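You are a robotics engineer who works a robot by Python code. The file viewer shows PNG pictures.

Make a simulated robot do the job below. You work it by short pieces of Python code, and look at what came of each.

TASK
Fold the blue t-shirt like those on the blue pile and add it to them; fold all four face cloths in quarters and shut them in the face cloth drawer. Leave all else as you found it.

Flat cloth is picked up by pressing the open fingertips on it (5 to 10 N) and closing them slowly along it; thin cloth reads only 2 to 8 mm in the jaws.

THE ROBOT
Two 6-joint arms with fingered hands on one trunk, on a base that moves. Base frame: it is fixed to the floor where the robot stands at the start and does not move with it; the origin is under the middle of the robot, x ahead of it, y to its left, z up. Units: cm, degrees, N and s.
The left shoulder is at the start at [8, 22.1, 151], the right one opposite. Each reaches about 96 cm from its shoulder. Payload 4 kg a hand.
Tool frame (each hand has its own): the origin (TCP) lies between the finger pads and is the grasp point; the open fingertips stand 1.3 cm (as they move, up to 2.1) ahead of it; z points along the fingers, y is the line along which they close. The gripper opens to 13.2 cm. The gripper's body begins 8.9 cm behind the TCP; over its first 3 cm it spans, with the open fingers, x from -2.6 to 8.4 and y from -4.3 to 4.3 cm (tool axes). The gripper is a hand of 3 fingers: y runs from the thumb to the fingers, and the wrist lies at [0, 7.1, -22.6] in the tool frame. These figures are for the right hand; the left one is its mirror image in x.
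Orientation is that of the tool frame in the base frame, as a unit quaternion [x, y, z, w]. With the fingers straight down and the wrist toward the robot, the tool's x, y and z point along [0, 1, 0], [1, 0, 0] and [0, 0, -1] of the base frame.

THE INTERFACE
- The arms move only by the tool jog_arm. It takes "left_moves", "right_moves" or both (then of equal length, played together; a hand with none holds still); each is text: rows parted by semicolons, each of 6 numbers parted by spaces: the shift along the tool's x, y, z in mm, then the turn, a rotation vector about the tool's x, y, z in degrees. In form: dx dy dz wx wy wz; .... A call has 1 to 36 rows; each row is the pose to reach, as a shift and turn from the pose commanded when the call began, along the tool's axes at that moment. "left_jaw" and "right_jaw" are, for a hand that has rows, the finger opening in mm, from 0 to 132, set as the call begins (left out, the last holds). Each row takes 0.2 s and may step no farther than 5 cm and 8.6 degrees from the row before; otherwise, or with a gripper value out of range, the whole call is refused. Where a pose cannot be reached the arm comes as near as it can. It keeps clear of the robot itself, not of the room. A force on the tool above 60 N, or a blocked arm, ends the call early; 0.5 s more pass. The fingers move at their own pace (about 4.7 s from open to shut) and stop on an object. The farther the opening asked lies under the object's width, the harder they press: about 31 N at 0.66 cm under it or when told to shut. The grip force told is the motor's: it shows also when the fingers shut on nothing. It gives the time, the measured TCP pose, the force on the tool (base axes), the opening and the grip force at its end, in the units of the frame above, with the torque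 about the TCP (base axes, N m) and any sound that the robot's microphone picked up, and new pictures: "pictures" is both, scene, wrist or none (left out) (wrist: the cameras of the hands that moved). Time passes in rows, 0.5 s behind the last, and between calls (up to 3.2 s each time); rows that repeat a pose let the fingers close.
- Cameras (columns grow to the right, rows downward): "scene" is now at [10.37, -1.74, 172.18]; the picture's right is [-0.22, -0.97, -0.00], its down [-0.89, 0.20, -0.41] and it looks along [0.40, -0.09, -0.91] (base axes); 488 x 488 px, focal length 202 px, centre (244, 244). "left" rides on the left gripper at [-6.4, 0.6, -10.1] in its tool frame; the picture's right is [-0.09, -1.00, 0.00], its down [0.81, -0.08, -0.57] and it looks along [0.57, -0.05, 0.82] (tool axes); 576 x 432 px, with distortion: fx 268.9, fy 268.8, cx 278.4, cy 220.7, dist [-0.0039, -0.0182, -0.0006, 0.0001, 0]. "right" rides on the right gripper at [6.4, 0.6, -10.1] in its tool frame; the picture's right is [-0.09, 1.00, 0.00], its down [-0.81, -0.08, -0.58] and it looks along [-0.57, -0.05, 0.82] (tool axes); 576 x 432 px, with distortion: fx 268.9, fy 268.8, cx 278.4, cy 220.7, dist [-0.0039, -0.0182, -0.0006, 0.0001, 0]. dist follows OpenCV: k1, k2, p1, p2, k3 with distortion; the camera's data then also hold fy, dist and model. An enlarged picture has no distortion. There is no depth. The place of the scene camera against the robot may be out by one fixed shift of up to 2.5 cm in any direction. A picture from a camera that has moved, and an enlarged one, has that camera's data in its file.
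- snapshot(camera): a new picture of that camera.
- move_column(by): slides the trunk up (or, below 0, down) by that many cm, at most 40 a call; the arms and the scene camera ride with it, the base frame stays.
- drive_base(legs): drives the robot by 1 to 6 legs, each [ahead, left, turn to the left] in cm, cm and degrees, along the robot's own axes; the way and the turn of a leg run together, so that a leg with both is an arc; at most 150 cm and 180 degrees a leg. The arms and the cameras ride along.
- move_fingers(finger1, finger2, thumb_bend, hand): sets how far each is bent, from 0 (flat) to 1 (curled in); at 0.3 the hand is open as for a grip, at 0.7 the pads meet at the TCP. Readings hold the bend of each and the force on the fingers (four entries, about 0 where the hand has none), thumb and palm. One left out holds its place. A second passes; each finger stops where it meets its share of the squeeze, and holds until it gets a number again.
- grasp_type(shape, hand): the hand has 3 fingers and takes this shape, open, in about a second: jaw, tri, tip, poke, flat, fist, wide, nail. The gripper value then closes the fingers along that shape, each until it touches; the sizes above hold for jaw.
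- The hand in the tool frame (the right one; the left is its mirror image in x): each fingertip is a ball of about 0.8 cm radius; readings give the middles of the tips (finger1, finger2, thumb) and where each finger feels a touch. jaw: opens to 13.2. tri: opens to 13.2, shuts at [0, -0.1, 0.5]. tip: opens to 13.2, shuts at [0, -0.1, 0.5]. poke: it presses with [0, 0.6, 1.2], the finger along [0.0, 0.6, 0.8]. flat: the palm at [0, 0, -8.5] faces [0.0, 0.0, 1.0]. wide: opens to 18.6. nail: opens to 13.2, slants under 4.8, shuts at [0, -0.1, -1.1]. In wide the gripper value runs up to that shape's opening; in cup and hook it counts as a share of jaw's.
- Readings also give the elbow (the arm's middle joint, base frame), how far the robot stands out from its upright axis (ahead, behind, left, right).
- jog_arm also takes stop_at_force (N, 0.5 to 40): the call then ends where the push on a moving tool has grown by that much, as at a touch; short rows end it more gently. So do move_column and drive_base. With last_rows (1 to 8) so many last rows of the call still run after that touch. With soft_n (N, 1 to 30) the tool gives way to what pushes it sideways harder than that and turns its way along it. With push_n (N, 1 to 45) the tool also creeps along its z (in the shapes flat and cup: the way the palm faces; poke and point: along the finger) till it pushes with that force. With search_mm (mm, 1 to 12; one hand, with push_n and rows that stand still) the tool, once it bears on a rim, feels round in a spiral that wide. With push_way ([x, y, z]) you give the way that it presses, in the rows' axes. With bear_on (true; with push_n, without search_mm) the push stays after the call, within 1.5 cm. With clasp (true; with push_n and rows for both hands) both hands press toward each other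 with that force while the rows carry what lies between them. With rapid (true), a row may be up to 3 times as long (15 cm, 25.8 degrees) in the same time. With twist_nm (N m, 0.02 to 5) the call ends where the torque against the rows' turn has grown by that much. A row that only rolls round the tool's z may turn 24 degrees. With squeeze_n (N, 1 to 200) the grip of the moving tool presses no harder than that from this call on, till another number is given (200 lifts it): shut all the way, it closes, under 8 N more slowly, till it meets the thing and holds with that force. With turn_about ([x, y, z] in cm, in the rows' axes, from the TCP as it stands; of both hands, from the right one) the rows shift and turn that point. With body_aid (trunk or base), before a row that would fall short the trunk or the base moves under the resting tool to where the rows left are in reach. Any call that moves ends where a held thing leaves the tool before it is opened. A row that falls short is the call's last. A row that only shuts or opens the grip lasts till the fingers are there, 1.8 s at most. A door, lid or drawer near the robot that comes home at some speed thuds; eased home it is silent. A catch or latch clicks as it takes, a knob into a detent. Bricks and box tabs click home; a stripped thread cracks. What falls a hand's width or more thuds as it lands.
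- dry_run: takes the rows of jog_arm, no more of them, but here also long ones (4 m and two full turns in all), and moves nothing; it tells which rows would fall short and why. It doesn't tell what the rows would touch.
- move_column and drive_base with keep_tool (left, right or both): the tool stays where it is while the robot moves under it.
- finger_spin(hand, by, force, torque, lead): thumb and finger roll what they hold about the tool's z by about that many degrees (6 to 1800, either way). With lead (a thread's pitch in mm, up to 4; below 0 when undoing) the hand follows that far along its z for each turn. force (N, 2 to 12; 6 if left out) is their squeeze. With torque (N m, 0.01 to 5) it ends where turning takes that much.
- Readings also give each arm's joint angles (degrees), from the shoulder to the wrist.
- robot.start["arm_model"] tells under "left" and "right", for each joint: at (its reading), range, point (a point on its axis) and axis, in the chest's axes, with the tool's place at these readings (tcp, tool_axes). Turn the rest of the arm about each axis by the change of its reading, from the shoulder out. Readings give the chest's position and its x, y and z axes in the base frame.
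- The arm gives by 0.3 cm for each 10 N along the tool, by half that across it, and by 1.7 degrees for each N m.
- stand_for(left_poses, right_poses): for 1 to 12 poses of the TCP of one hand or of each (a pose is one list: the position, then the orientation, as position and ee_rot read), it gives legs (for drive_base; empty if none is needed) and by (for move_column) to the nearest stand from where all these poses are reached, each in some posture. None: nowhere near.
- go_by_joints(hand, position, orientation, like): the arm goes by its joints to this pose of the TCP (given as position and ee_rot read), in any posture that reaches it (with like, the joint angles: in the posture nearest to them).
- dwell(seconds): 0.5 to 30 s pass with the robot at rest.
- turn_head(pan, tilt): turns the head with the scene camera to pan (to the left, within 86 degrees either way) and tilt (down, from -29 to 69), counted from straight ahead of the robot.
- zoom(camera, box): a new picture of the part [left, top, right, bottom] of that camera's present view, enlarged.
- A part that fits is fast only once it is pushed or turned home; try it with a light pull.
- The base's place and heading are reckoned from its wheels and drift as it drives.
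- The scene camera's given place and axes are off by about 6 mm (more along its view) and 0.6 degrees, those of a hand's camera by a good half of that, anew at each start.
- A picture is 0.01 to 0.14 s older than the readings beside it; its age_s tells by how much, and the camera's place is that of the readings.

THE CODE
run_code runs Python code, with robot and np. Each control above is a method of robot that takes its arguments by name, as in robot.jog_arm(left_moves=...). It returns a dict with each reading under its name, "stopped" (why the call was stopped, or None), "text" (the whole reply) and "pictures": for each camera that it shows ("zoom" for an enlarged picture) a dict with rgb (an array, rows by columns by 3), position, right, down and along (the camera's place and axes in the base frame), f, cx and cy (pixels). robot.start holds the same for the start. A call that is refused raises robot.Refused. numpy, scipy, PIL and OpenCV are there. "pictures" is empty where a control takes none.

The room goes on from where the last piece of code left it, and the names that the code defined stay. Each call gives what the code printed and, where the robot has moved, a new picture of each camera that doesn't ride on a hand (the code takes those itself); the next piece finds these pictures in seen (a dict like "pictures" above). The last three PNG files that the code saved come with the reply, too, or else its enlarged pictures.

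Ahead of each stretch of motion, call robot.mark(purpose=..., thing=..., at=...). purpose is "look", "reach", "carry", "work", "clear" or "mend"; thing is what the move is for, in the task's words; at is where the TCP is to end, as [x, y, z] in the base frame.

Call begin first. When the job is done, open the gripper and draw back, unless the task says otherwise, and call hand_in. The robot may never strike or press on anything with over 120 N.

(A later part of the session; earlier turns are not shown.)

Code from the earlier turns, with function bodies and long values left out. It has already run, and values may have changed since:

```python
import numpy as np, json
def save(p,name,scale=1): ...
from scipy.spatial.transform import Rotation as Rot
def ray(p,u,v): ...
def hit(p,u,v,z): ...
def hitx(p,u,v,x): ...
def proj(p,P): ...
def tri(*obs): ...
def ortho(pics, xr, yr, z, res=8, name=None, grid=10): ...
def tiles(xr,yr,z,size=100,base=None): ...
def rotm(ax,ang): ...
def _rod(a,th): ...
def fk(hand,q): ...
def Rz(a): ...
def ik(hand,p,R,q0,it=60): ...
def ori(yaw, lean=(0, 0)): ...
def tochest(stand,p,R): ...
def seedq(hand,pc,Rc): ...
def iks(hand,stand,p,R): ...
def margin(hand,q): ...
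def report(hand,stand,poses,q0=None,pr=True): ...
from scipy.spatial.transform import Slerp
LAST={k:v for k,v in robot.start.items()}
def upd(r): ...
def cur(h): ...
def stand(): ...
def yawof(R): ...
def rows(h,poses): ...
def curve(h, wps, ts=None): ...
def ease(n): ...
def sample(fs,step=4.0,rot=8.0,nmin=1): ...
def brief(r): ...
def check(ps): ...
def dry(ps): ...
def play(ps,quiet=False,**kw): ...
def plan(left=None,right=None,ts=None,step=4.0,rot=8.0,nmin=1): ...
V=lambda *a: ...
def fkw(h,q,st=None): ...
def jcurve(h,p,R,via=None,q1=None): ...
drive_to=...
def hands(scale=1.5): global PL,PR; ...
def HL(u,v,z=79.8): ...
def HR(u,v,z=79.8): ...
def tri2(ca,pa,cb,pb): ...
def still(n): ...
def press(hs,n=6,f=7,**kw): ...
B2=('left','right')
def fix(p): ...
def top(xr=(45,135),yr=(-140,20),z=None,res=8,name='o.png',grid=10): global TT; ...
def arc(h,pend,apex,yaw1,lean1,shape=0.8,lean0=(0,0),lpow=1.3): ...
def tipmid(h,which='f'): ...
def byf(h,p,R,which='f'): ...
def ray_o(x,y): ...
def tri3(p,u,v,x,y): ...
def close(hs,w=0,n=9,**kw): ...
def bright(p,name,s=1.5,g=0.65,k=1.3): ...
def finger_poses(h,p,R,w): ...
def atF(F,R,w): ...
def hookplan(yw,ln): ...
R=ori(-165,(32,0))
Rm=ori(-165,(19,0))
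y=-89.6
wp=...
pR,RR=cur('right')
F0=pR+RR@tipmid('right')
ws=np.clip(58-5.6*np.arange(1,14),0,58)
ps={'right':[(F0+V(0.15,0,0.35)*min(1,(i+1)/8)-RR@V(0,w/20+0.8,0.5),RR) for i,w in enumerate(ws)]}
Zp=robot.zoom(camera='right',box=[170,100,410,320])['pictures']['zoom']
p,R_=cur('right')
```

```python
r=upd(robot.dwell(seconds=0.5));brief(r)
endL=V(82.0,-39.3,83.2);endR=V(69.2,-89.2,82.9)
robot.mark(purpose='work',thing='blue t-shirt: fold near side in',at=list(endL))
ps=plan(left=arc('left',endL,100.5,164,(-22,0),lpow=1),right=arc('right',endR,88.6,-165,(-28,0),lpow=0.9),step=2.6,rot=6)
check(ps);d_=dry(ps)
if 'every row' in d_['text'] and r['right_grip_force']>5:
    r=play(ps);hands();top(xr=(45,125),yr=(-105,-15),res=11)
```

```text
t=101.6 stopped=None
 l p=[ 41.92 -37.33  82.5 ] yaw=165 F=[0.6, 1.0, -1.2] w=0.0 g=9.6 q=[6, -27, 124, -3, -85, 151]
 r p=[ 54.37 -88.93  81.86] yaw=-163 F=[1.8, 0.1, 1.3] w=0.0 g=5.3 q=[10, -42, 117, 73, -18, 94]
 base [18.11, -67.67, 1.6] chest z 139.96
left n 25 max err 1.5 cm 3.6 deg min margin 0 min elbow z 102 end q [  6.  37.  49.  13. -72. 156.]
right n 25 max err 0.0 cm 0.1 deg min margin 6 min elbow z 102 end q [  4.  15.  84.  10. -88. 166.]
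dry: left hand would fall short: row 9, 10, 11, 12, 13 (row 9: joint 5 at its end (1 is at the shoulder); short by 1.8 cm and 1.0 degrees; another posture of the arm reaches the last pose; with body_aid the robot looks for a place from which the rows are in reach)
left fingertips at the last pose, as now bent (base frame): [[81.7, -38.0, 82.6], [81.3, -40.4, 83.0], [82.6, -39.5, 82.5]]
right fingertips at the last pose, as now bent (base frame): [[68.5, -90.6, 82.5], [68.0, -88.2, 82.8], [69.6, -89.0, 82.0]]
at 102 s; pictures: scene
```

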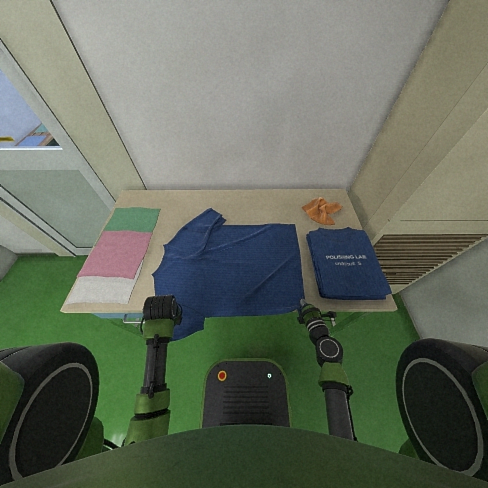

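```python
def arc2(h,pend,apex,keys,shape=0.8):
    # keys: [(t,R),...] ending at t=1
    p0,R0=cur(h);sl=Slerp([0]+[k[0] for k in keys],Rot.from_matrix(np.array([R0]+[k[1] for k in keys])))
    def f(t):
        t=min(1,max(0,t));s=(1-np.cos(np.pi*t))/2*shape+t*(1-shape)
        p=p0+(pend-p0)*s;base=p0[2]+(pend[2]-p0[2])*t
        p[2]=base+(apex-(p0[2]+pend[2])/2)*np.sin(np.pi*t)
        return p,sl(t).as_matrix()
    return f
ps=plan(left=arc2('left',endL,100.5,[(.45,ori(163,(-3,6))),(1,ori(164,(-22,0)))]),right=arc('right',endR,88.6,-165,(-28,0),lpow=0.9),step=2.6,rot=6)
check(ps);d_=dry(ps)
if 'every row' in d_['text']:
    r=play(ps);hands();top(xr=(45,125),yr=(-105,-15),res=11)
```

```text
left n 25 max err 0.0 cm 0.0 deg min margin 6 min elbow z 102 end q [  6.  37.  49.  13. -72. 156.]
right n 25 max err 0.0 cm 0.1 deg min margin 6 min elbow z 102 end q [  4.  15.  84.  10. -88. 166.]
dry: every row is in reach
left fingertips at the last pose, as now bent (base frame): [[81.7, -38.0, 82.6], [81.3, -40.4, 83.0], [82.6, -39.5, 82.5]]
right fingertips at the last pose, as now bent (base frame): [[68.5, -90.6, 82.5], [68.0, -88.2, 82.8], [69.6, -89.0, 82.0]]
t=107.8 stopped=None
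 l p=[ 82.18 -39.33  83.17] yaw=163 F=[0.5, -0.4, -0.2] w=0.0 g=9.5 q=[6, 36, 51, 13, -72, 156]
 r p=[ 69.2  -89.16  82.85] yaw=-163 F=[-0.7, -0.3, 0.5] w=0.0 g=11.7 q=[4, 14, 85, 10, -88, 166]
 base [18.1, -67.67, 1.6] chest z 139.96
 left joints allow a turn about the tool's z of: [40.0, -10.0] | right joints allow a turn about the tool's z of: [0.0, -70.0]
at 108 s; pictures: scene, hands.png, o.png
```

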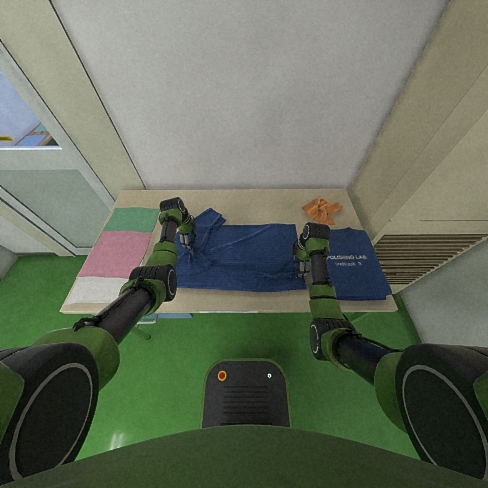

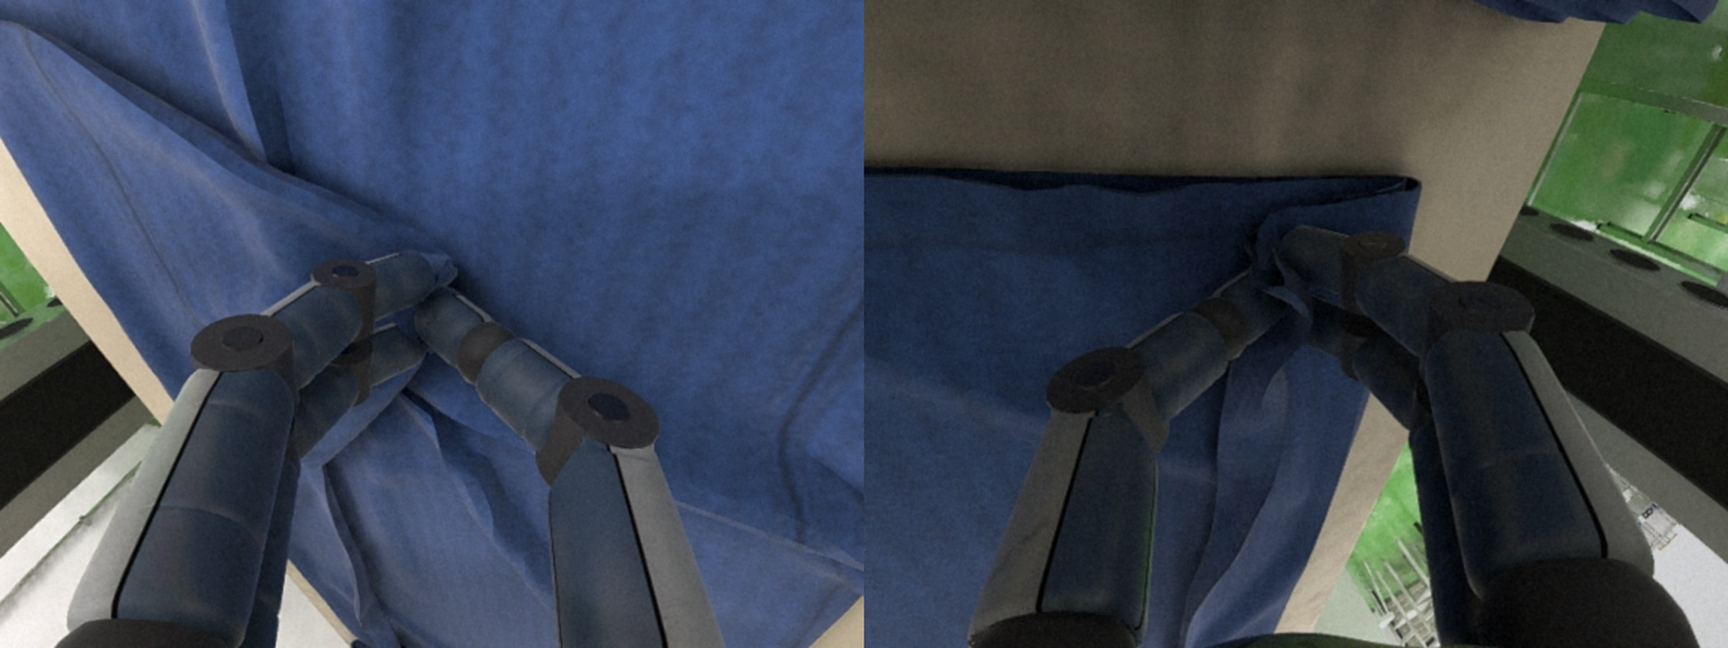

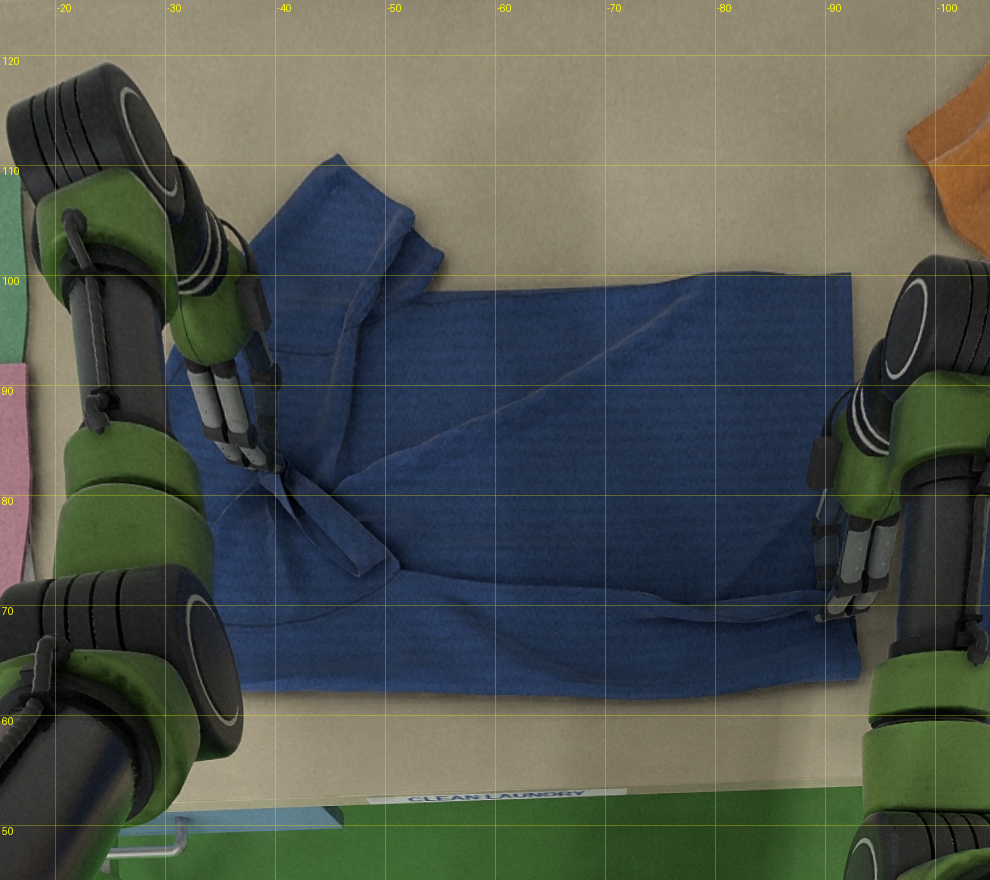

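```python
pL,RL=cur('left');pR,RR=cur('right')
robot.mark(purpose='clear',thing='blue t-shirt near side',at=[86,-39,90])
ps=plan(left=[(pL+V(0.5,0,0.2),RL),(pL+V(2,0,1.5),ori(164,(-14,0))),(V(86,-39.3,90),ori(162))],right=[(pR+V(0.6,0,0.2),RR),(pR+V(2.2,0,1.3),ori(-165,(-18,0))),(V(76,-89,89),ori(-164))],ts=[.3,.55,1],nmin=11)
check(ps);r=play(ps,left_jaw=36,right_jaw=36)
hands();top(xr=(45,125),yr=(-105,-15),res=11);
```

```text
left n 11 max err 0.0 cm 0.0 deg min margin 16 min elbow z 108 end q [  7.  27.  77.  18. -68. 152.]
right n 11 max err 0.0 cm 0.0 deg min margin 6 min elbow z 103 end q [  4.   8. 102.  12. -72. 162.]
t=111.5 stopped=None
 l p=[ 85.98 -39.26  90.06] yaw=162 F=[-0.6, -0.1, 0.1] w=3.5 g=0.0 q=[7, 27, 77, 18, -68, 152]
 r p=[ 76.   -89.04  88.97] yaw=-164 F=[0.2, -0.3, 0.0] w=3.58 g=0.0 q=[4, 8, 102, 13, -72, 162]
 base [18.1, -67.67, 1.6] chest z 139.96
 left joints allow a turn about the tool's z of: [110.0, -10.0] | right joints allow a turn about the tool's z of: [0.0, -80.0]
at 111 s; pictures: scene, hands.png, o.png
```

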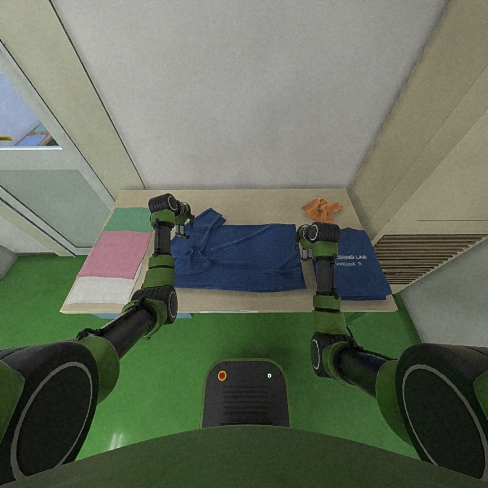

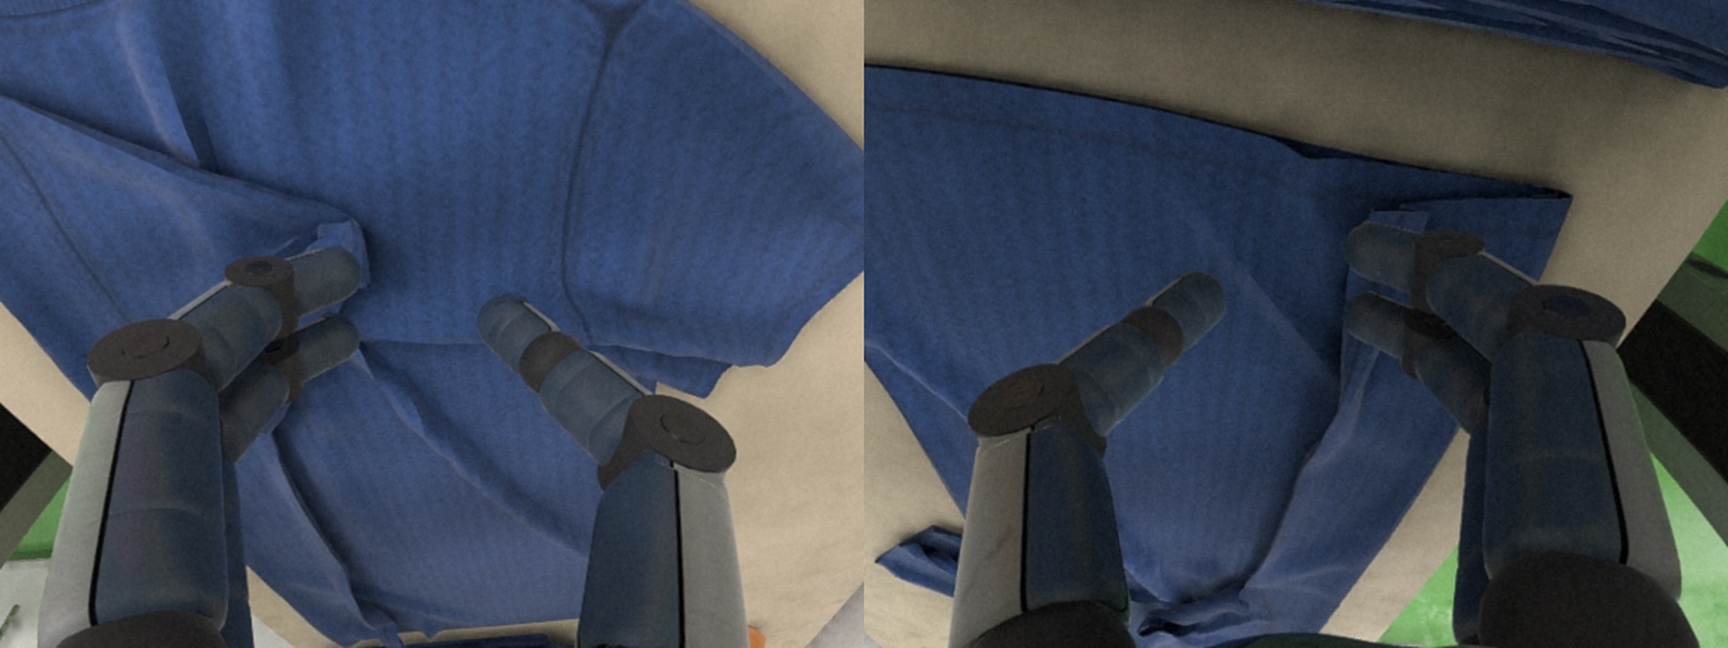

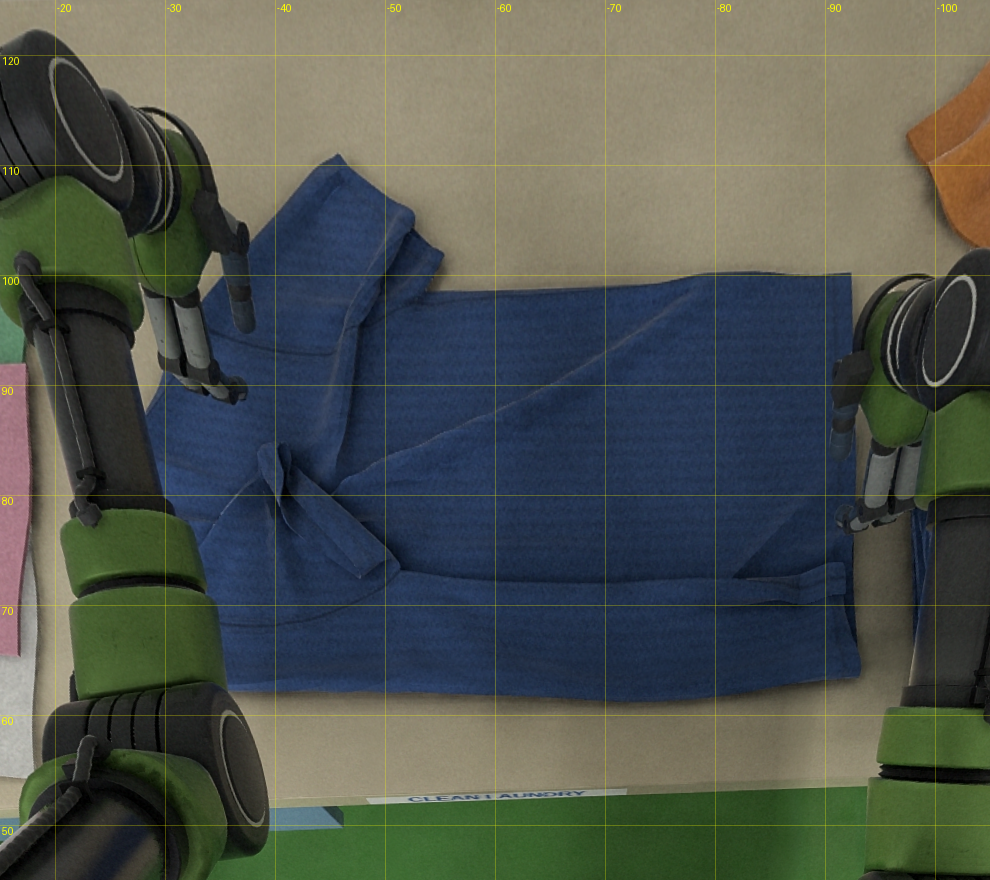

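```python
st=(37.5,-62.5,1.6,135)
report('left',st,[(V(109,-45,81.6),ori(165)),(V(114,-37,83),ori(160,(8,0))),(V(90,-38,102),ori(160)),(V(68,-39,83),ori(162,(15,0)))]);
report('right',st,[(V(99,-90,81.6),ori(-168)),(V(90,-90,89),ori(-165)),(V(81,-90,83),ori(-165,(25,0)))]);
robot.mark(purpose='reach',thing='blue t-shirt far sleeve and hem corner',at=[109,-45,85])
r=drive_to(37.3,-62.7,1.6)
r=upd(robot.move_column(by=-4.5));brief(r)
hands();top(xr=(55,125),yr=(-105,-15),res=11);
```

```text
l [109. -45.  82.] q [ -5.  32.  62.   9. -55. 165.] err 0.0 0.0 elb [ 68. -41. 105.] wr [102. -43. 104.]
l [114. -37.  83.] q [  4.  37.  54.  22. -48. 145.] err 0.0 0.0 elb [ 70. -38. 107.] wr [104. -35. 104.]
l [ 90. -38. 102.] q [   5.   17.  124.   17. -104.  163.] err 0.0 0.0 elb [ 59. -38. 100.] wr [ 83. -36. 125.]
l [ 68. -39.  83.] q [ 15. -43. 136.  34. -48. 131.] err 0.0 0.0 elb [ 23. -47. 105.] wr [ 56. -37. 103.]
r [ 99. -90.  82.] q [ 10.  14.  90.  14. -67. 158.] err 0.0 0.0 elb [ 58. -86. 100.] wr [ 92. -91. 104.]
r [ 90. -90.  89.] q [ 13.   4. 116.  17. -83. 157.] err 0.0 0.0 elb [ 52. -86.  98.] wr [ 83. -92. 112.]
r [ 81. -90.  83.] q [ 23. -27. 124.  42. -45. 126.] err 0.0 0.0 elb [ 33. -79. 100.] wr [ 65. -92. 101.]
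t=114.0 stopped=None
 l p=[104.76 -34.16  90.1 ] yaw=162 F=[0.1, -0.2, 0.3] w=3.5 g=0.1 q=[7, 27, 77, 18, -68, 152]
 r p=[ 94.81 -83.96  88.99] yaw=-164 F=[0.4, 0.0, -0.4] w=3.58 g=0.1 q=[4, 8, 102, 13, -72, 162]
 base [36.66, -62.36, 2.2] chest z 139.96
t=115.3 stopped=None
 l p=[104.78 -34.12  85.61] yaw=162 F=[0.0, -0.7, 0.5] w=3.5 g=0.2 q=[7, 27, 77, 18, -68, 152]
 r p=[ 94.81 -83.94  84.5 ] yaw=-164 F=[0.1, -0.1, 0.2] w=3.58 g=0.0 q=[4, 8, 102, 13, -72, 162]
 base [36.66, -62.36, 2.2] chest z 135.43
at 115 s; pictures: scene, hands.png, o.png
```

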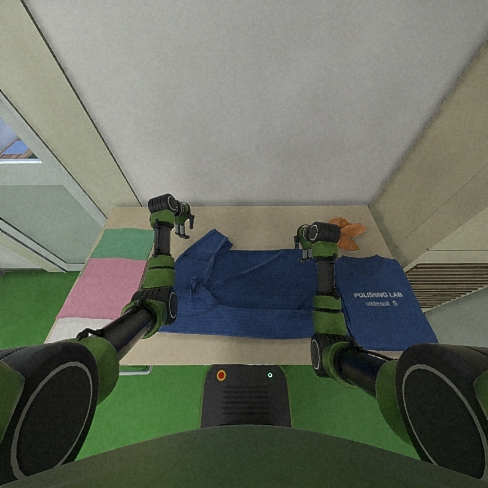

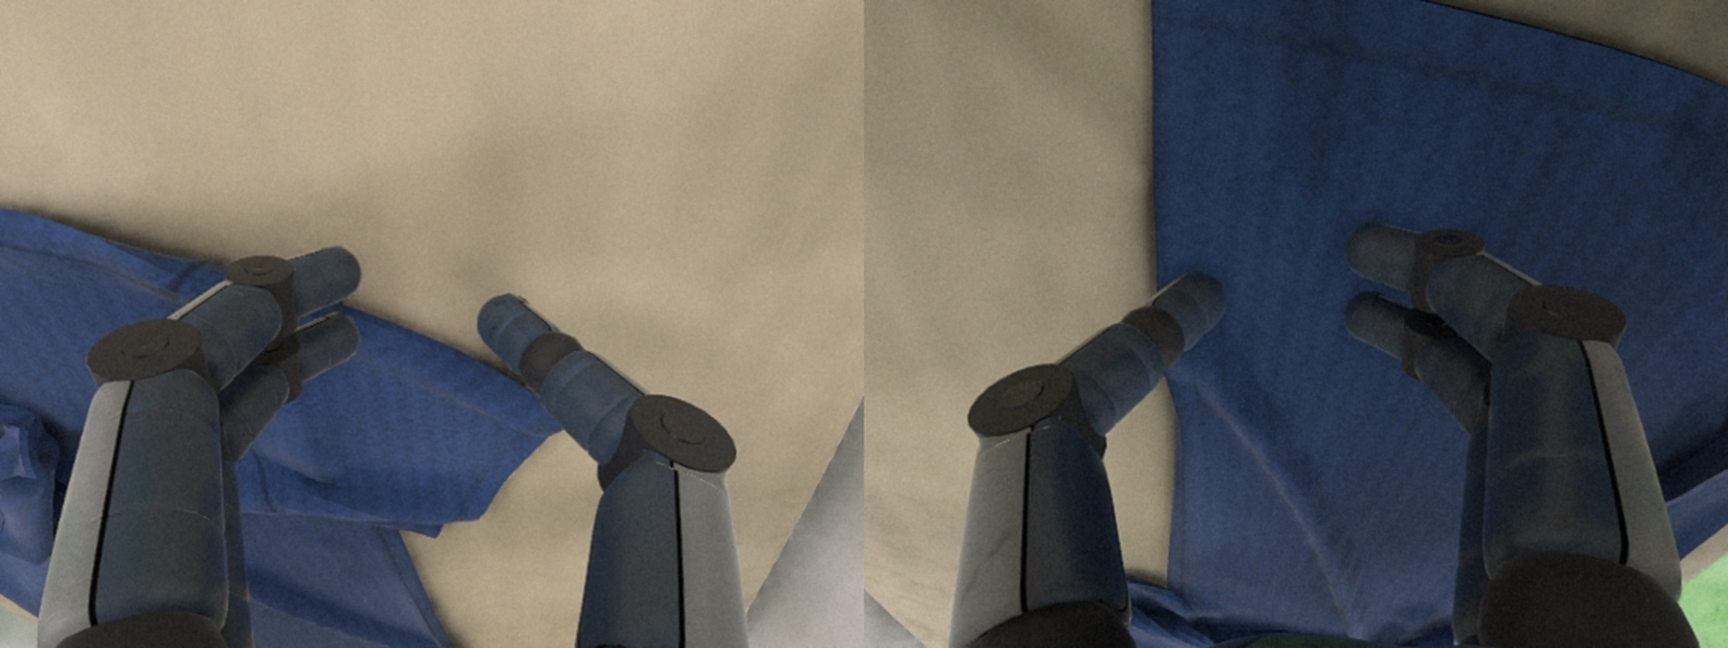

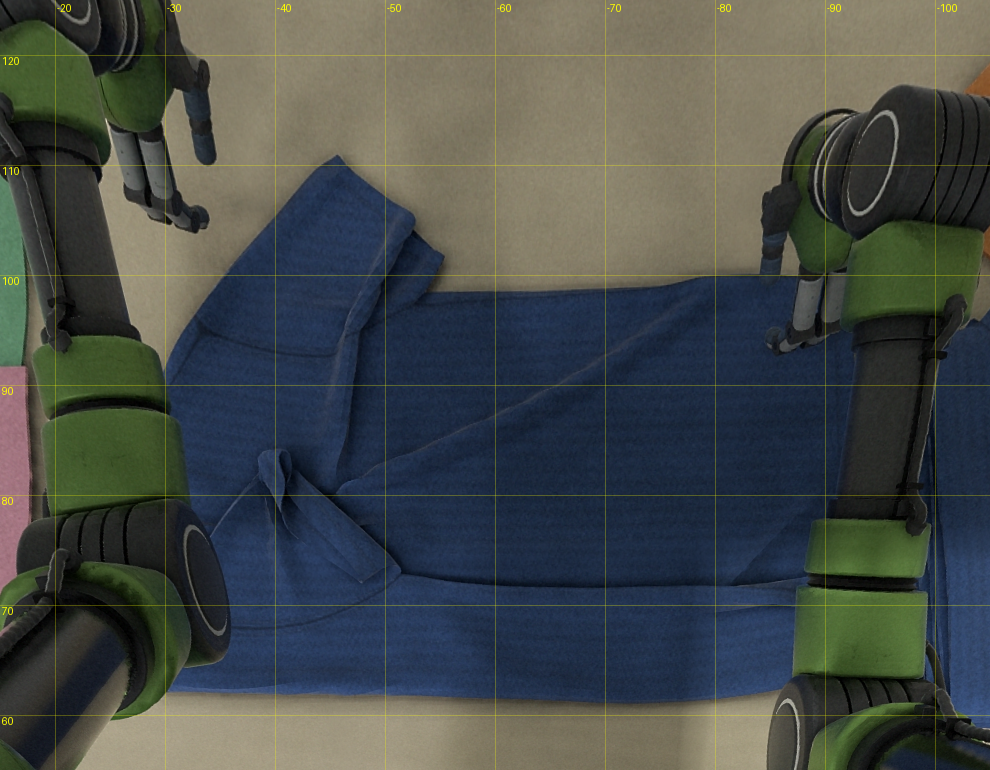

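```python
tipF=HL(557,433,80.4);e1=HR(1152,5,80.3);e2=HR(1157,280,80.3);h1=HR(1440,3,80.3);h2=HR(1725,88,80.3)
print(tipF,HL(520,382,80.4),HL(480,518,80.8),e1,e2,h1,h2)
def atT(T,R,w): return (np.array(T,float)-R@V(0,-(w/20+0.9),0.4),R)
RL=ori(166,(-3,0));RR=ori(-171,(-3,0))
w=24
TL=V(tipF[0]+0.1,tipF[1]+0.2,81.7);TR=V(e1[0]+0.6,h1[1]+2.6,81.7)
a=atT(TL,RL,w);b=atT(TR,RR,w);print(a[0],b[0],finger_poses('left',*a,w),finger_poses('right',*b,w))
ps=plan(left=[(a[0]+V(-0.5,1,1.5),RL),a],right=[(b[0]+V(-0.3,0.5,1),RR),b],step=2.5);check(ps)
robot.mark(purpose='reach',thing='blue t-shirt far sleeve and hem corner',at=list(a[0]))
r=play(ps,left_jaw=w,right_jaw=w,quiet=True)
r=press(B2,6,6)
hands()
```

```text
[109.99 -46.81  80.4 ] [108.25 -42.43  80.4 ] [104.6  -53.84  80.8 ] [ 99.74 -90.67  80.3 ] [ 99.46 -81.94  80.3 ] [ 91.89 -92.22  80.3 ] [ 82.04 -92.38  80.3 ]
[108.07 -46.11  82.21] [ 98.29 -89.95  82.21] [array([105.8, -46.8,  81.8]), array([106.3, -44.4,  81.8]), array([110. , -46.6,  81.7])] [array([ 96.4, -91.5,  81.8]), array([ 96.1, -89.1,  81.8]), array([100.3, -89.6,  81.7])]
left n 8 max err 0.0 cm 0.1 deg min margin 3 min elbow z 104 end q [ -7.  34.  59.   8. -57. 169.]
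right n 8 max err 0.0 cm 0.0 deg min margin 9 min elbow z 99 end q [ 11.  15.  89.  11. -69. 162.]
t=118.8 stopped=None
 l p=[108.13 -46.2   81.54] yaw=166 F=[-0.9, 0.0, 7.0] w=2.5 g=0.1 q=[-6, 34, 60, 8, -56, 168]
 r p=[ 98.31 -90.    81.58] yaw=-171 F=[-0.3, -0.6, 6.4] w=2.42 g=0.0 q=[10, 15, 89, 12, -68, 162]
 base [36.66, -62.36, 2.2] chest z 135.44
 left joints allow a turn about the tool's z of: [70.0, 0.0] | right joints allow a turn about the tool's z of: [0.0, -100.0]
at 119 s; pictures: scene, hands.png
```

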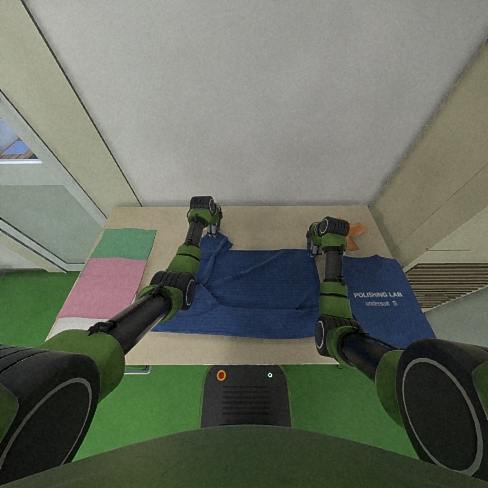

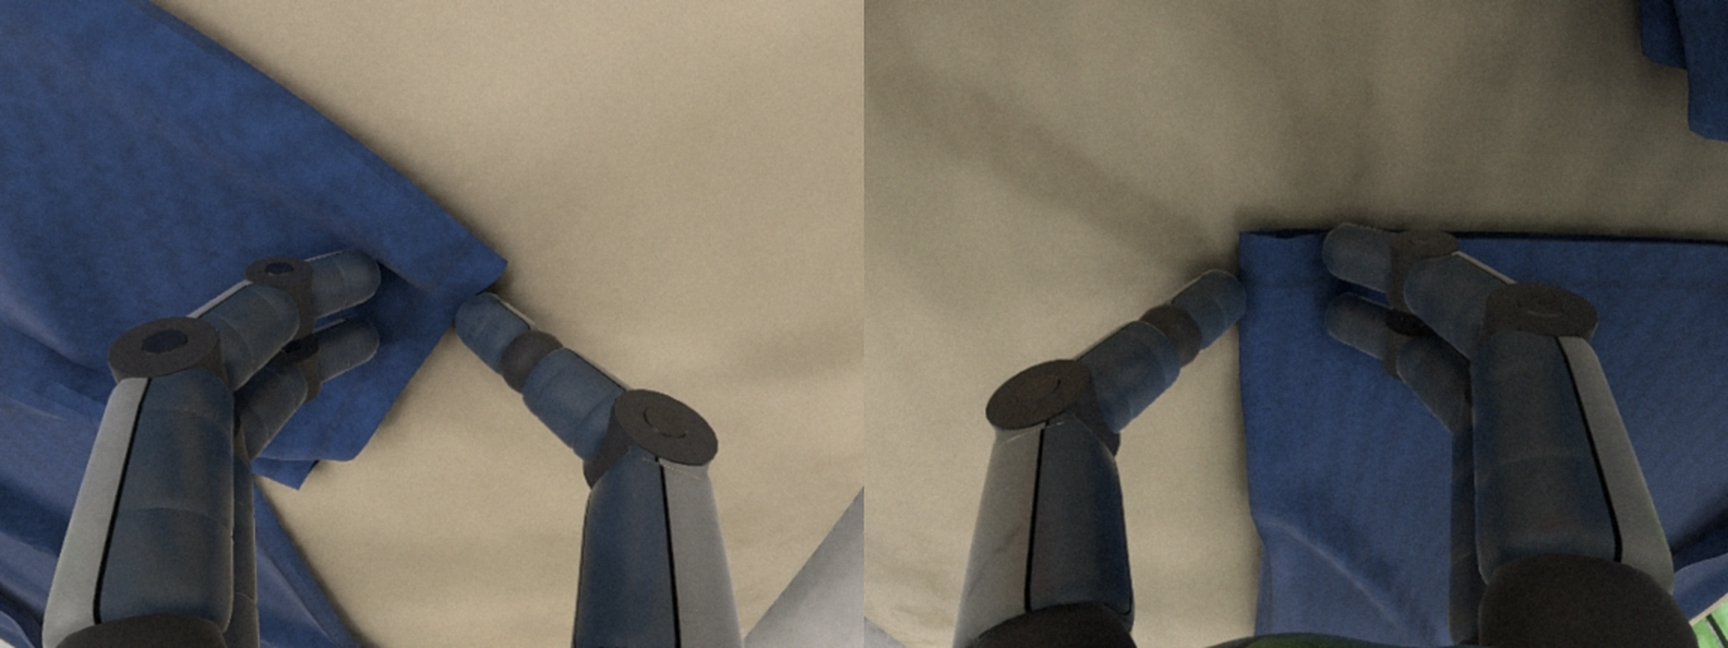

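```python
r=press(B2,8,6,left_jaw=0,right_jaw=0,squeeze_n=12)
hands()
```

```text
t=122.2 stopped=None
 l p=[108.09 -46.17  81.66] yaw=166 F=[1.0, -0.1, 5.2] w=0.0 g=12.1 q=[-6, 34, 60, 8, -57, 168]
 r p=[ 98.31 -90.01  81.67] yaw=-171 F=[-1.3, 0.4, 5.8] w=0.0 g=12.0 q=[10, 15, 89, 12, -68, 162]
 base [36.66, -62.36, 2.2] chest z 135.43
 left joints allow a turn about the tool's z of: [70.0, 0.0] | right joints allow a turn about the tool's z of: [0.0, -100.0]
at 122 s; pictures: scene, hands.png
```

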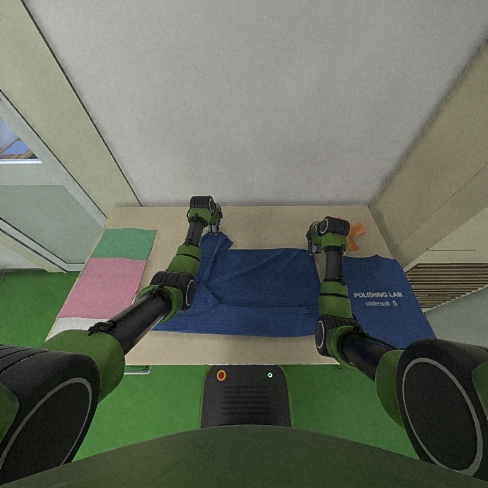

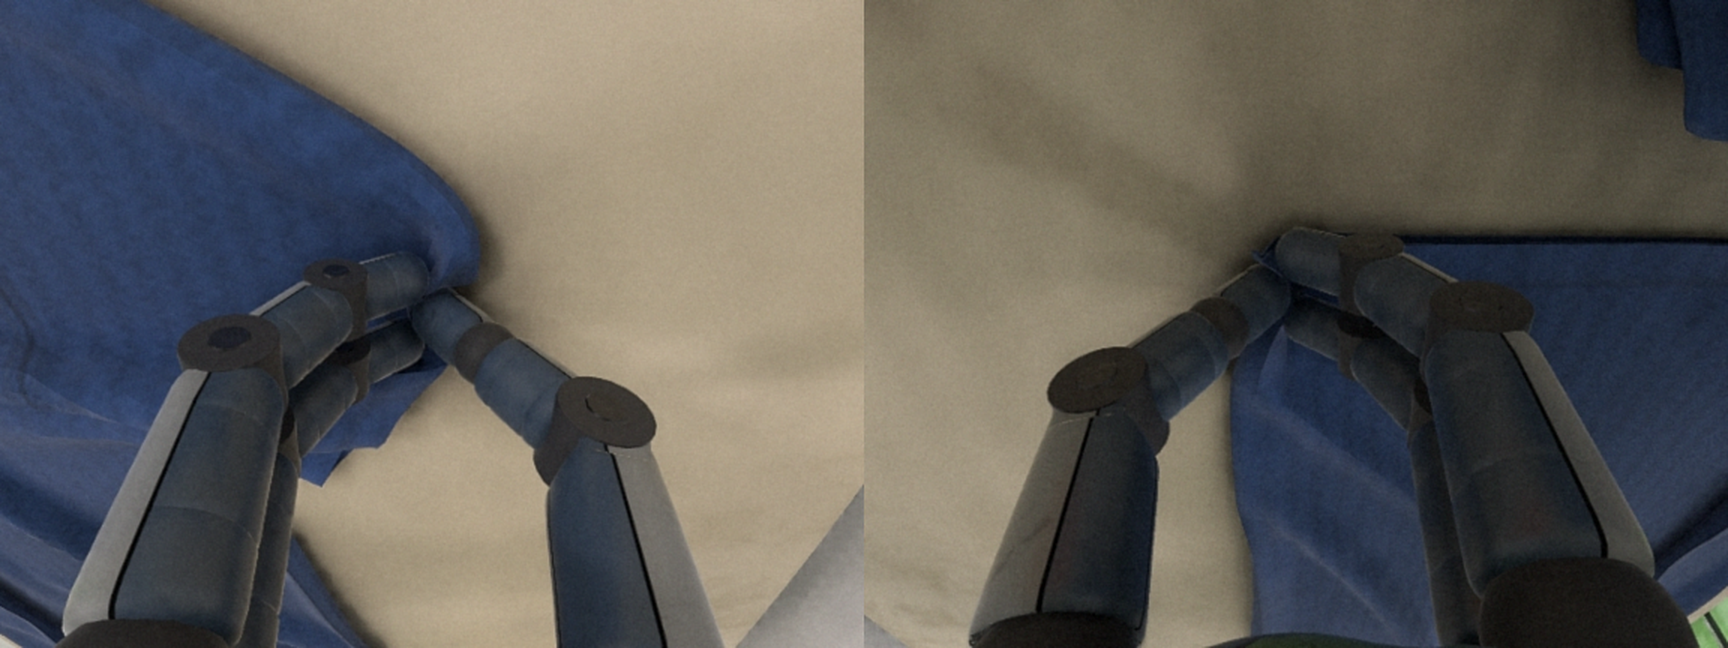

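```python
pL,RL=cur('left');pR,RR=cur('right')
robot.mark(purpose='work',thing='blue t-shirt: draw the far side smooth',at=[112,-38.6,83.3])
ps=plan(left=[(pL+V(0.3,0.3,1.2),RL),(V(112,-38.6,83.3),ori(164,(4,0)))],right=[(pR+V(0,0,1.0),RR),(V(98.6,-90.2,83),ori(-169))],ts=[.25,1],step=1.0)
check(ps);r=play(ps)
hands();top(xr=(55,125),yr=(-105,-15),res=11);
```

```text
left n 18 max err 0.0 cm 0.0 deg min margin 4 min elbow z 107 end q [  1.  37.  55.  16. -51. 155.]
right n 18 max err 0.0 cm 0.1 deg min margin 10 min elbow z 100 end q [ 11.  14.  92.  14. -68. 159.]
t=126.2 stopped=None
 l p=[111.98 -38.59  82.94] yaw=164 F=[-1.0, -0.9, 0.6] w=0.0 g=12.4 q=[2, 36, 56, 16, -52, 155]
 r p=[ 98.55 -90.19  82.64] yaw=-169 F=[0.3, 0.2, -0.2] w=0.0 g=12.6 q=[11, 14, 92, 14, -68, 159]
 base [36.66, -62.36, 2.2] chest z 135.43
 left joints allow a turn about the tool's z of: [60.0, -10.0] | right joints allow a turn about the tool's z of: [10.0, -90.0]
at 126 s; pictures: scene, hands.png, o.png
```

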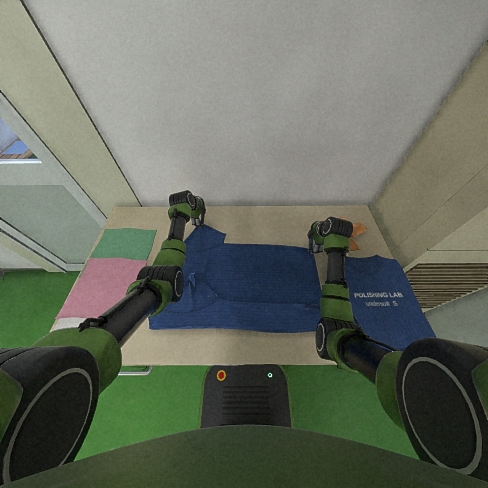

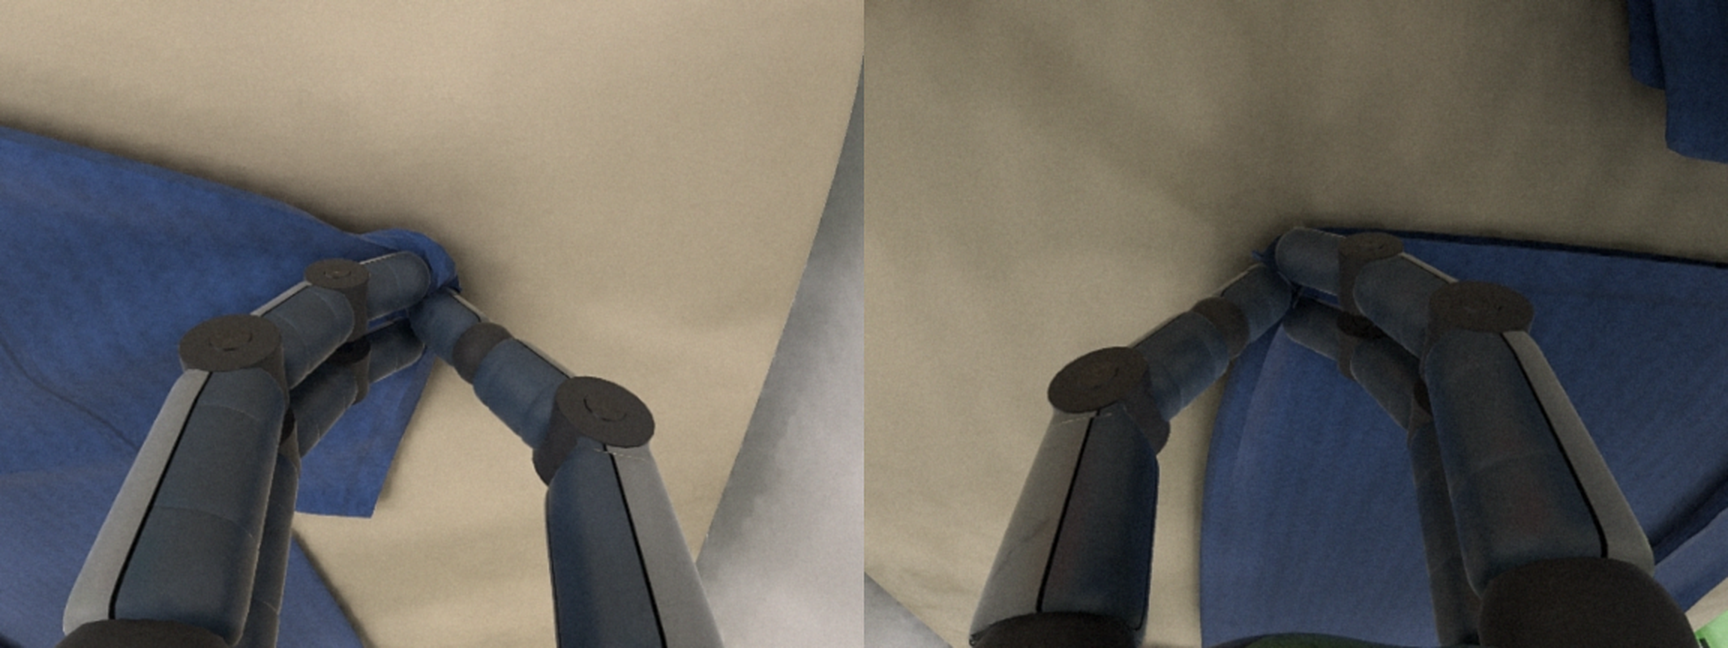

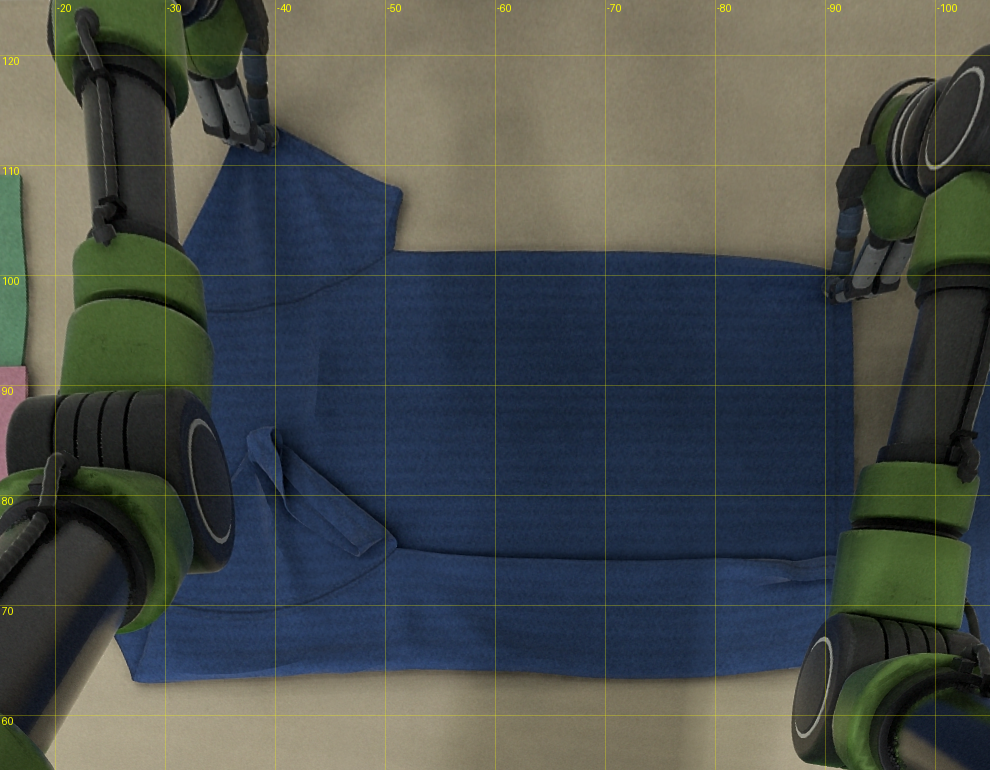

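```python
endL=V(72.8,-38.9,83.4);endR=V(86.0,-90.1,82.8)
robot.mark(purpose='work',thing='blue t-shirt: fold far side in',at=list(endL))
ps=plan(left=arc2('left',endL,100.0,[(.45,ori(162,(6,0))),(1,ori(165,(18,5)))]),right=arc2('right',endR,87.8,[(1,ori(-169,(26,-3)))]),step=2.6,rot=6)
check(ps);d_=dry(ps)
if 'every row' in d_['text']:
    r=play(ps);hands();top(xr=(55,125),yr=(-105,-15),res=11)
```

```text
left n 24 max err 0.0 cm 0.0 deg min margin 5 min elbow z 98 end q [  2. -36. 132.  15. -41. 151.]
right n 24 max err 0.0 cm 0.1 deg min margin 13 min elbow z 98 end q [ 17. -20. 118.  30. -38. 138.]
dry: every row is in reach
left fingertips at the last pose, as now bent (base frame): [[72.6, -37.5, 82.8], [72.2, -39.8, 82.4], [73.4, -39.0, 83.0]]
right fingertips at the last pose, as now bent (base frame): [[85.9, -91.4, 82.3], [85.6, -89.0, 81.9], [86.9, -89.9, 82.7]]
t=131.8 stopped=None
 l p=[ 72.71 -38.86  83.45] yaw=164 F=[-0.4, 0.7, 0.7] w=0.0 g=11.9 q=[2, -36, 132, 15, -40, 151]
 r p=[ 85.93 -90.1   82.87] yaw=-167 F=[1.3, 0.3, -0.3] w=0.0 g=12.3 q=[16, -20, 118, 29, -38, 139]
 base [36.66, -62.36, 2.2] chest z 135.43
 left joints allow a turn about the tool's z of: [20.0, -10.0] | right joints allow a turn about the tool's z of: [10.0, -110.0]
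at 132 s; pictures: scene, hands.png, o.png
```

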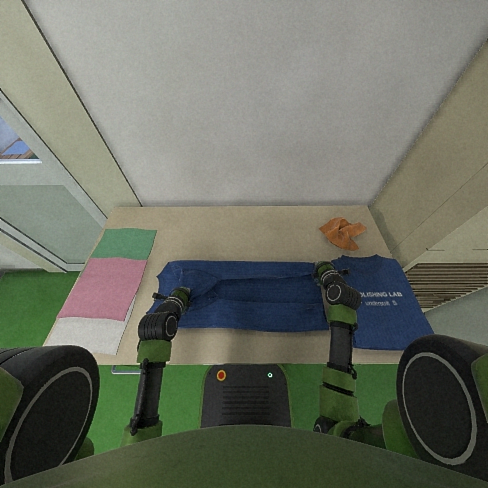

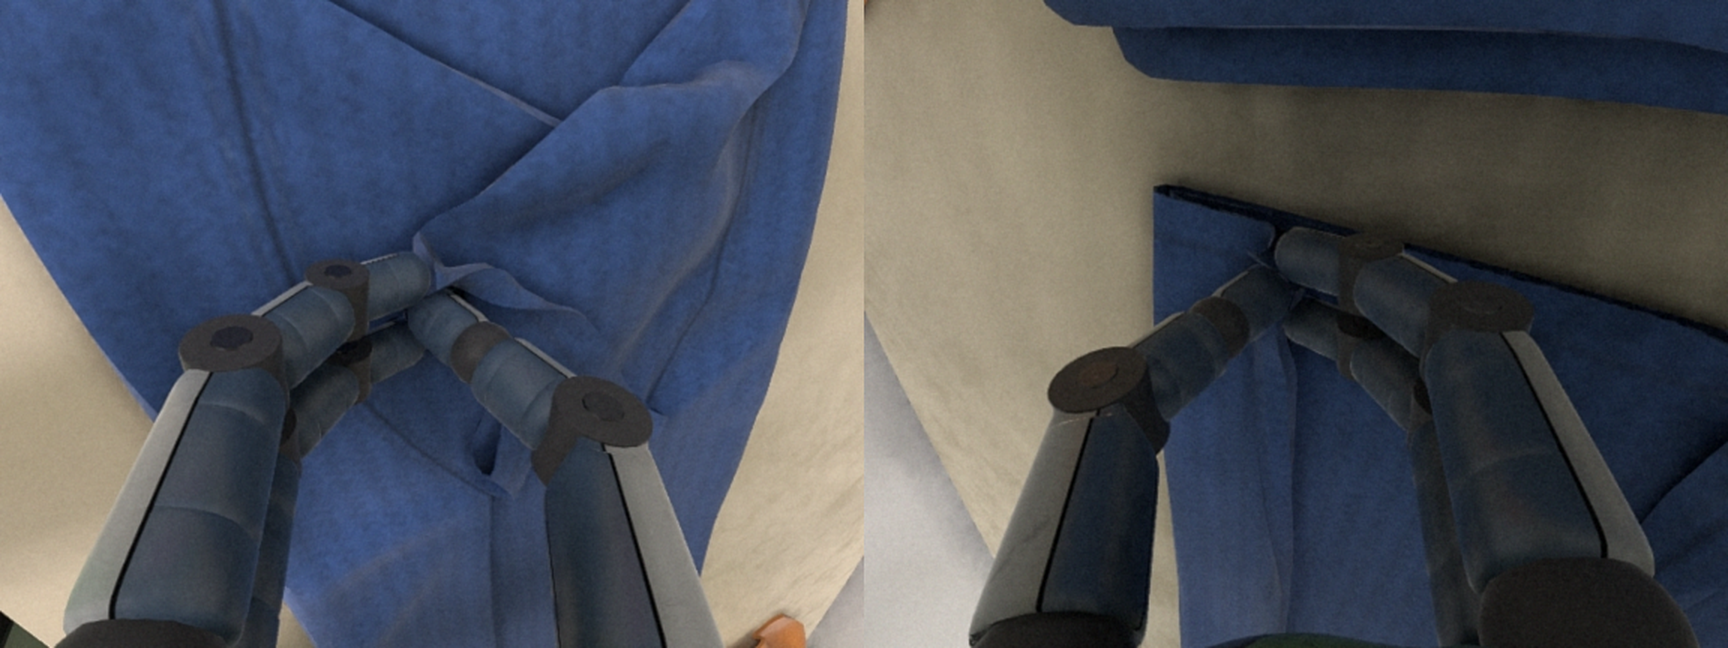

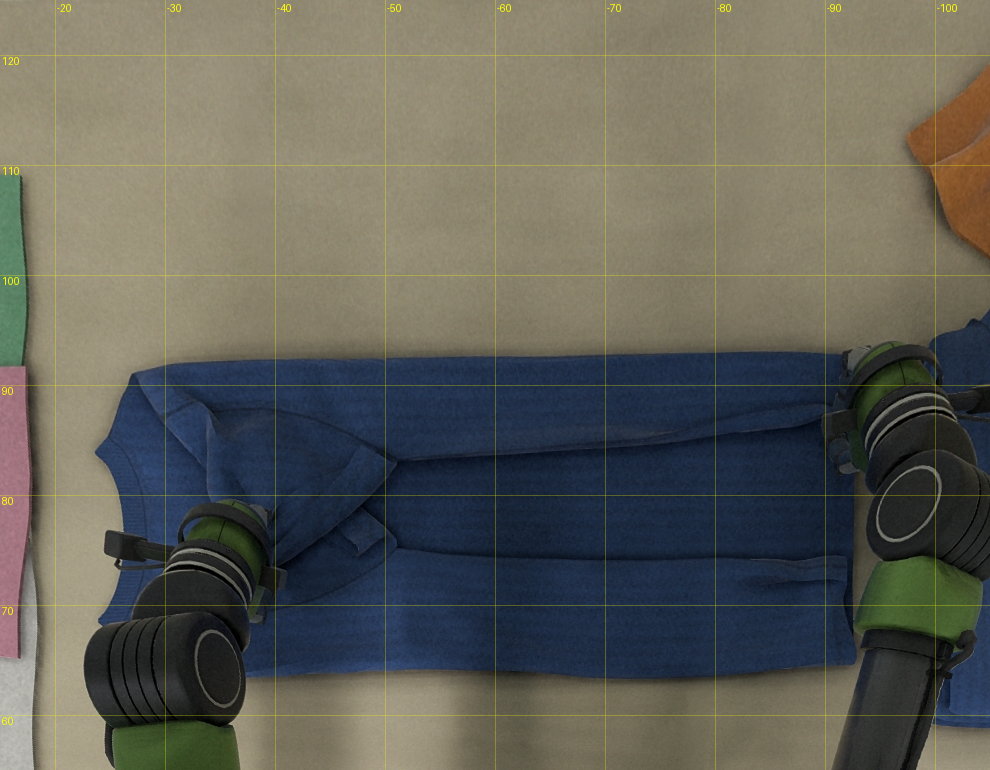

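```python
pL,RL=cur('left');pR,RR=cur('right')
robot.mark(purpose='work',thing='blue t-shirt: fold far side in',at=list(pL+V(-1.8,0,0)))
ps=plan(left=[(pL+V(-1.8,0,0),RL)],right=[(pR+V(-2.4,0,-0.2),RR)],step=0.8);d_=dry(ps)
if 'every row' in d_['text']:
    r=play(ps,quiet=True)
    pL,RL=cur('left');pR,RR=cur('right')
    robot.mark(purpose='clear',thing='blue t-shirt far side',at=[71,-39,91])
    ps=plan(left=[(pL+V(-0.3,0,0.3),RL),(pL+V(-1.2,0,2),ori(165,(10,5))),(V(72,-40,91),ori(163,(0,3)))],right=[(pR+V(-0.5,0,0.3),RR),(pR+V(-2,0,1.5),ori(-168,(18,-3))),(V(80,-88,90),ori(-164))],ts=[.3,.55,1],nmin=11)
    check(ps);r=play(ps,left_jaw=28,right_jaw=28)
    hands();top(xr=(55,105),yr=(-130,-15),res=11)
```

```text
dry: every row is in reach
left fingertips at the last pose, as now bent (base frame): [[70.8, -37.5, 82.8], [70.5, -39.9, 82.5], [71.5, -39.0, 83.0]]
right fingertips at the last pose, as now bent (base frame): [[83.5, -91.4, 82.1], [83.2, -89.0, 81.7], [84.5, -89.9, 82.5]]
left n 11 max err 0.0 cm 0.0 deg min margin 5 min elbow z 99 end q [  0. -20. 142.  10. -84. 162.]
right n 11 max err 0.0 cm 0.0 deg min margin 15 min elbow z 98 end q [ 14. -10. 131.  17. -85. 157.]
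t=136.0 stopped=None
 l p=[ 70.73 -38.89  83.49] yaw=164 F=[-0.7, 0.7, 0.9] w=2.75 g=0.2 q=[3, -40, 134, 16, -39, 149]
 r p=[ 83.61 -90.05  82.7 ] yaw=-167 F=[1.1, 0.2, -0.1] w=2.95 g=0.0 q=[17, -24, 121, 32, -38, 136]
 base [36.66, -62.36, 2.2] chest z 135.43
 right hand out of reach, approached as far as the arm can: row 3 (row 3: the arm would meet the robot's body; short by 0.4 cm and 0.0 degrees) | left joints allow a turn about the tool's z of: [10.0, 0.0] | right joints allow a turn about the tool's z of: [10.0, -110.0]
at 136 s; pictures: scene, hands.png, o.png
```

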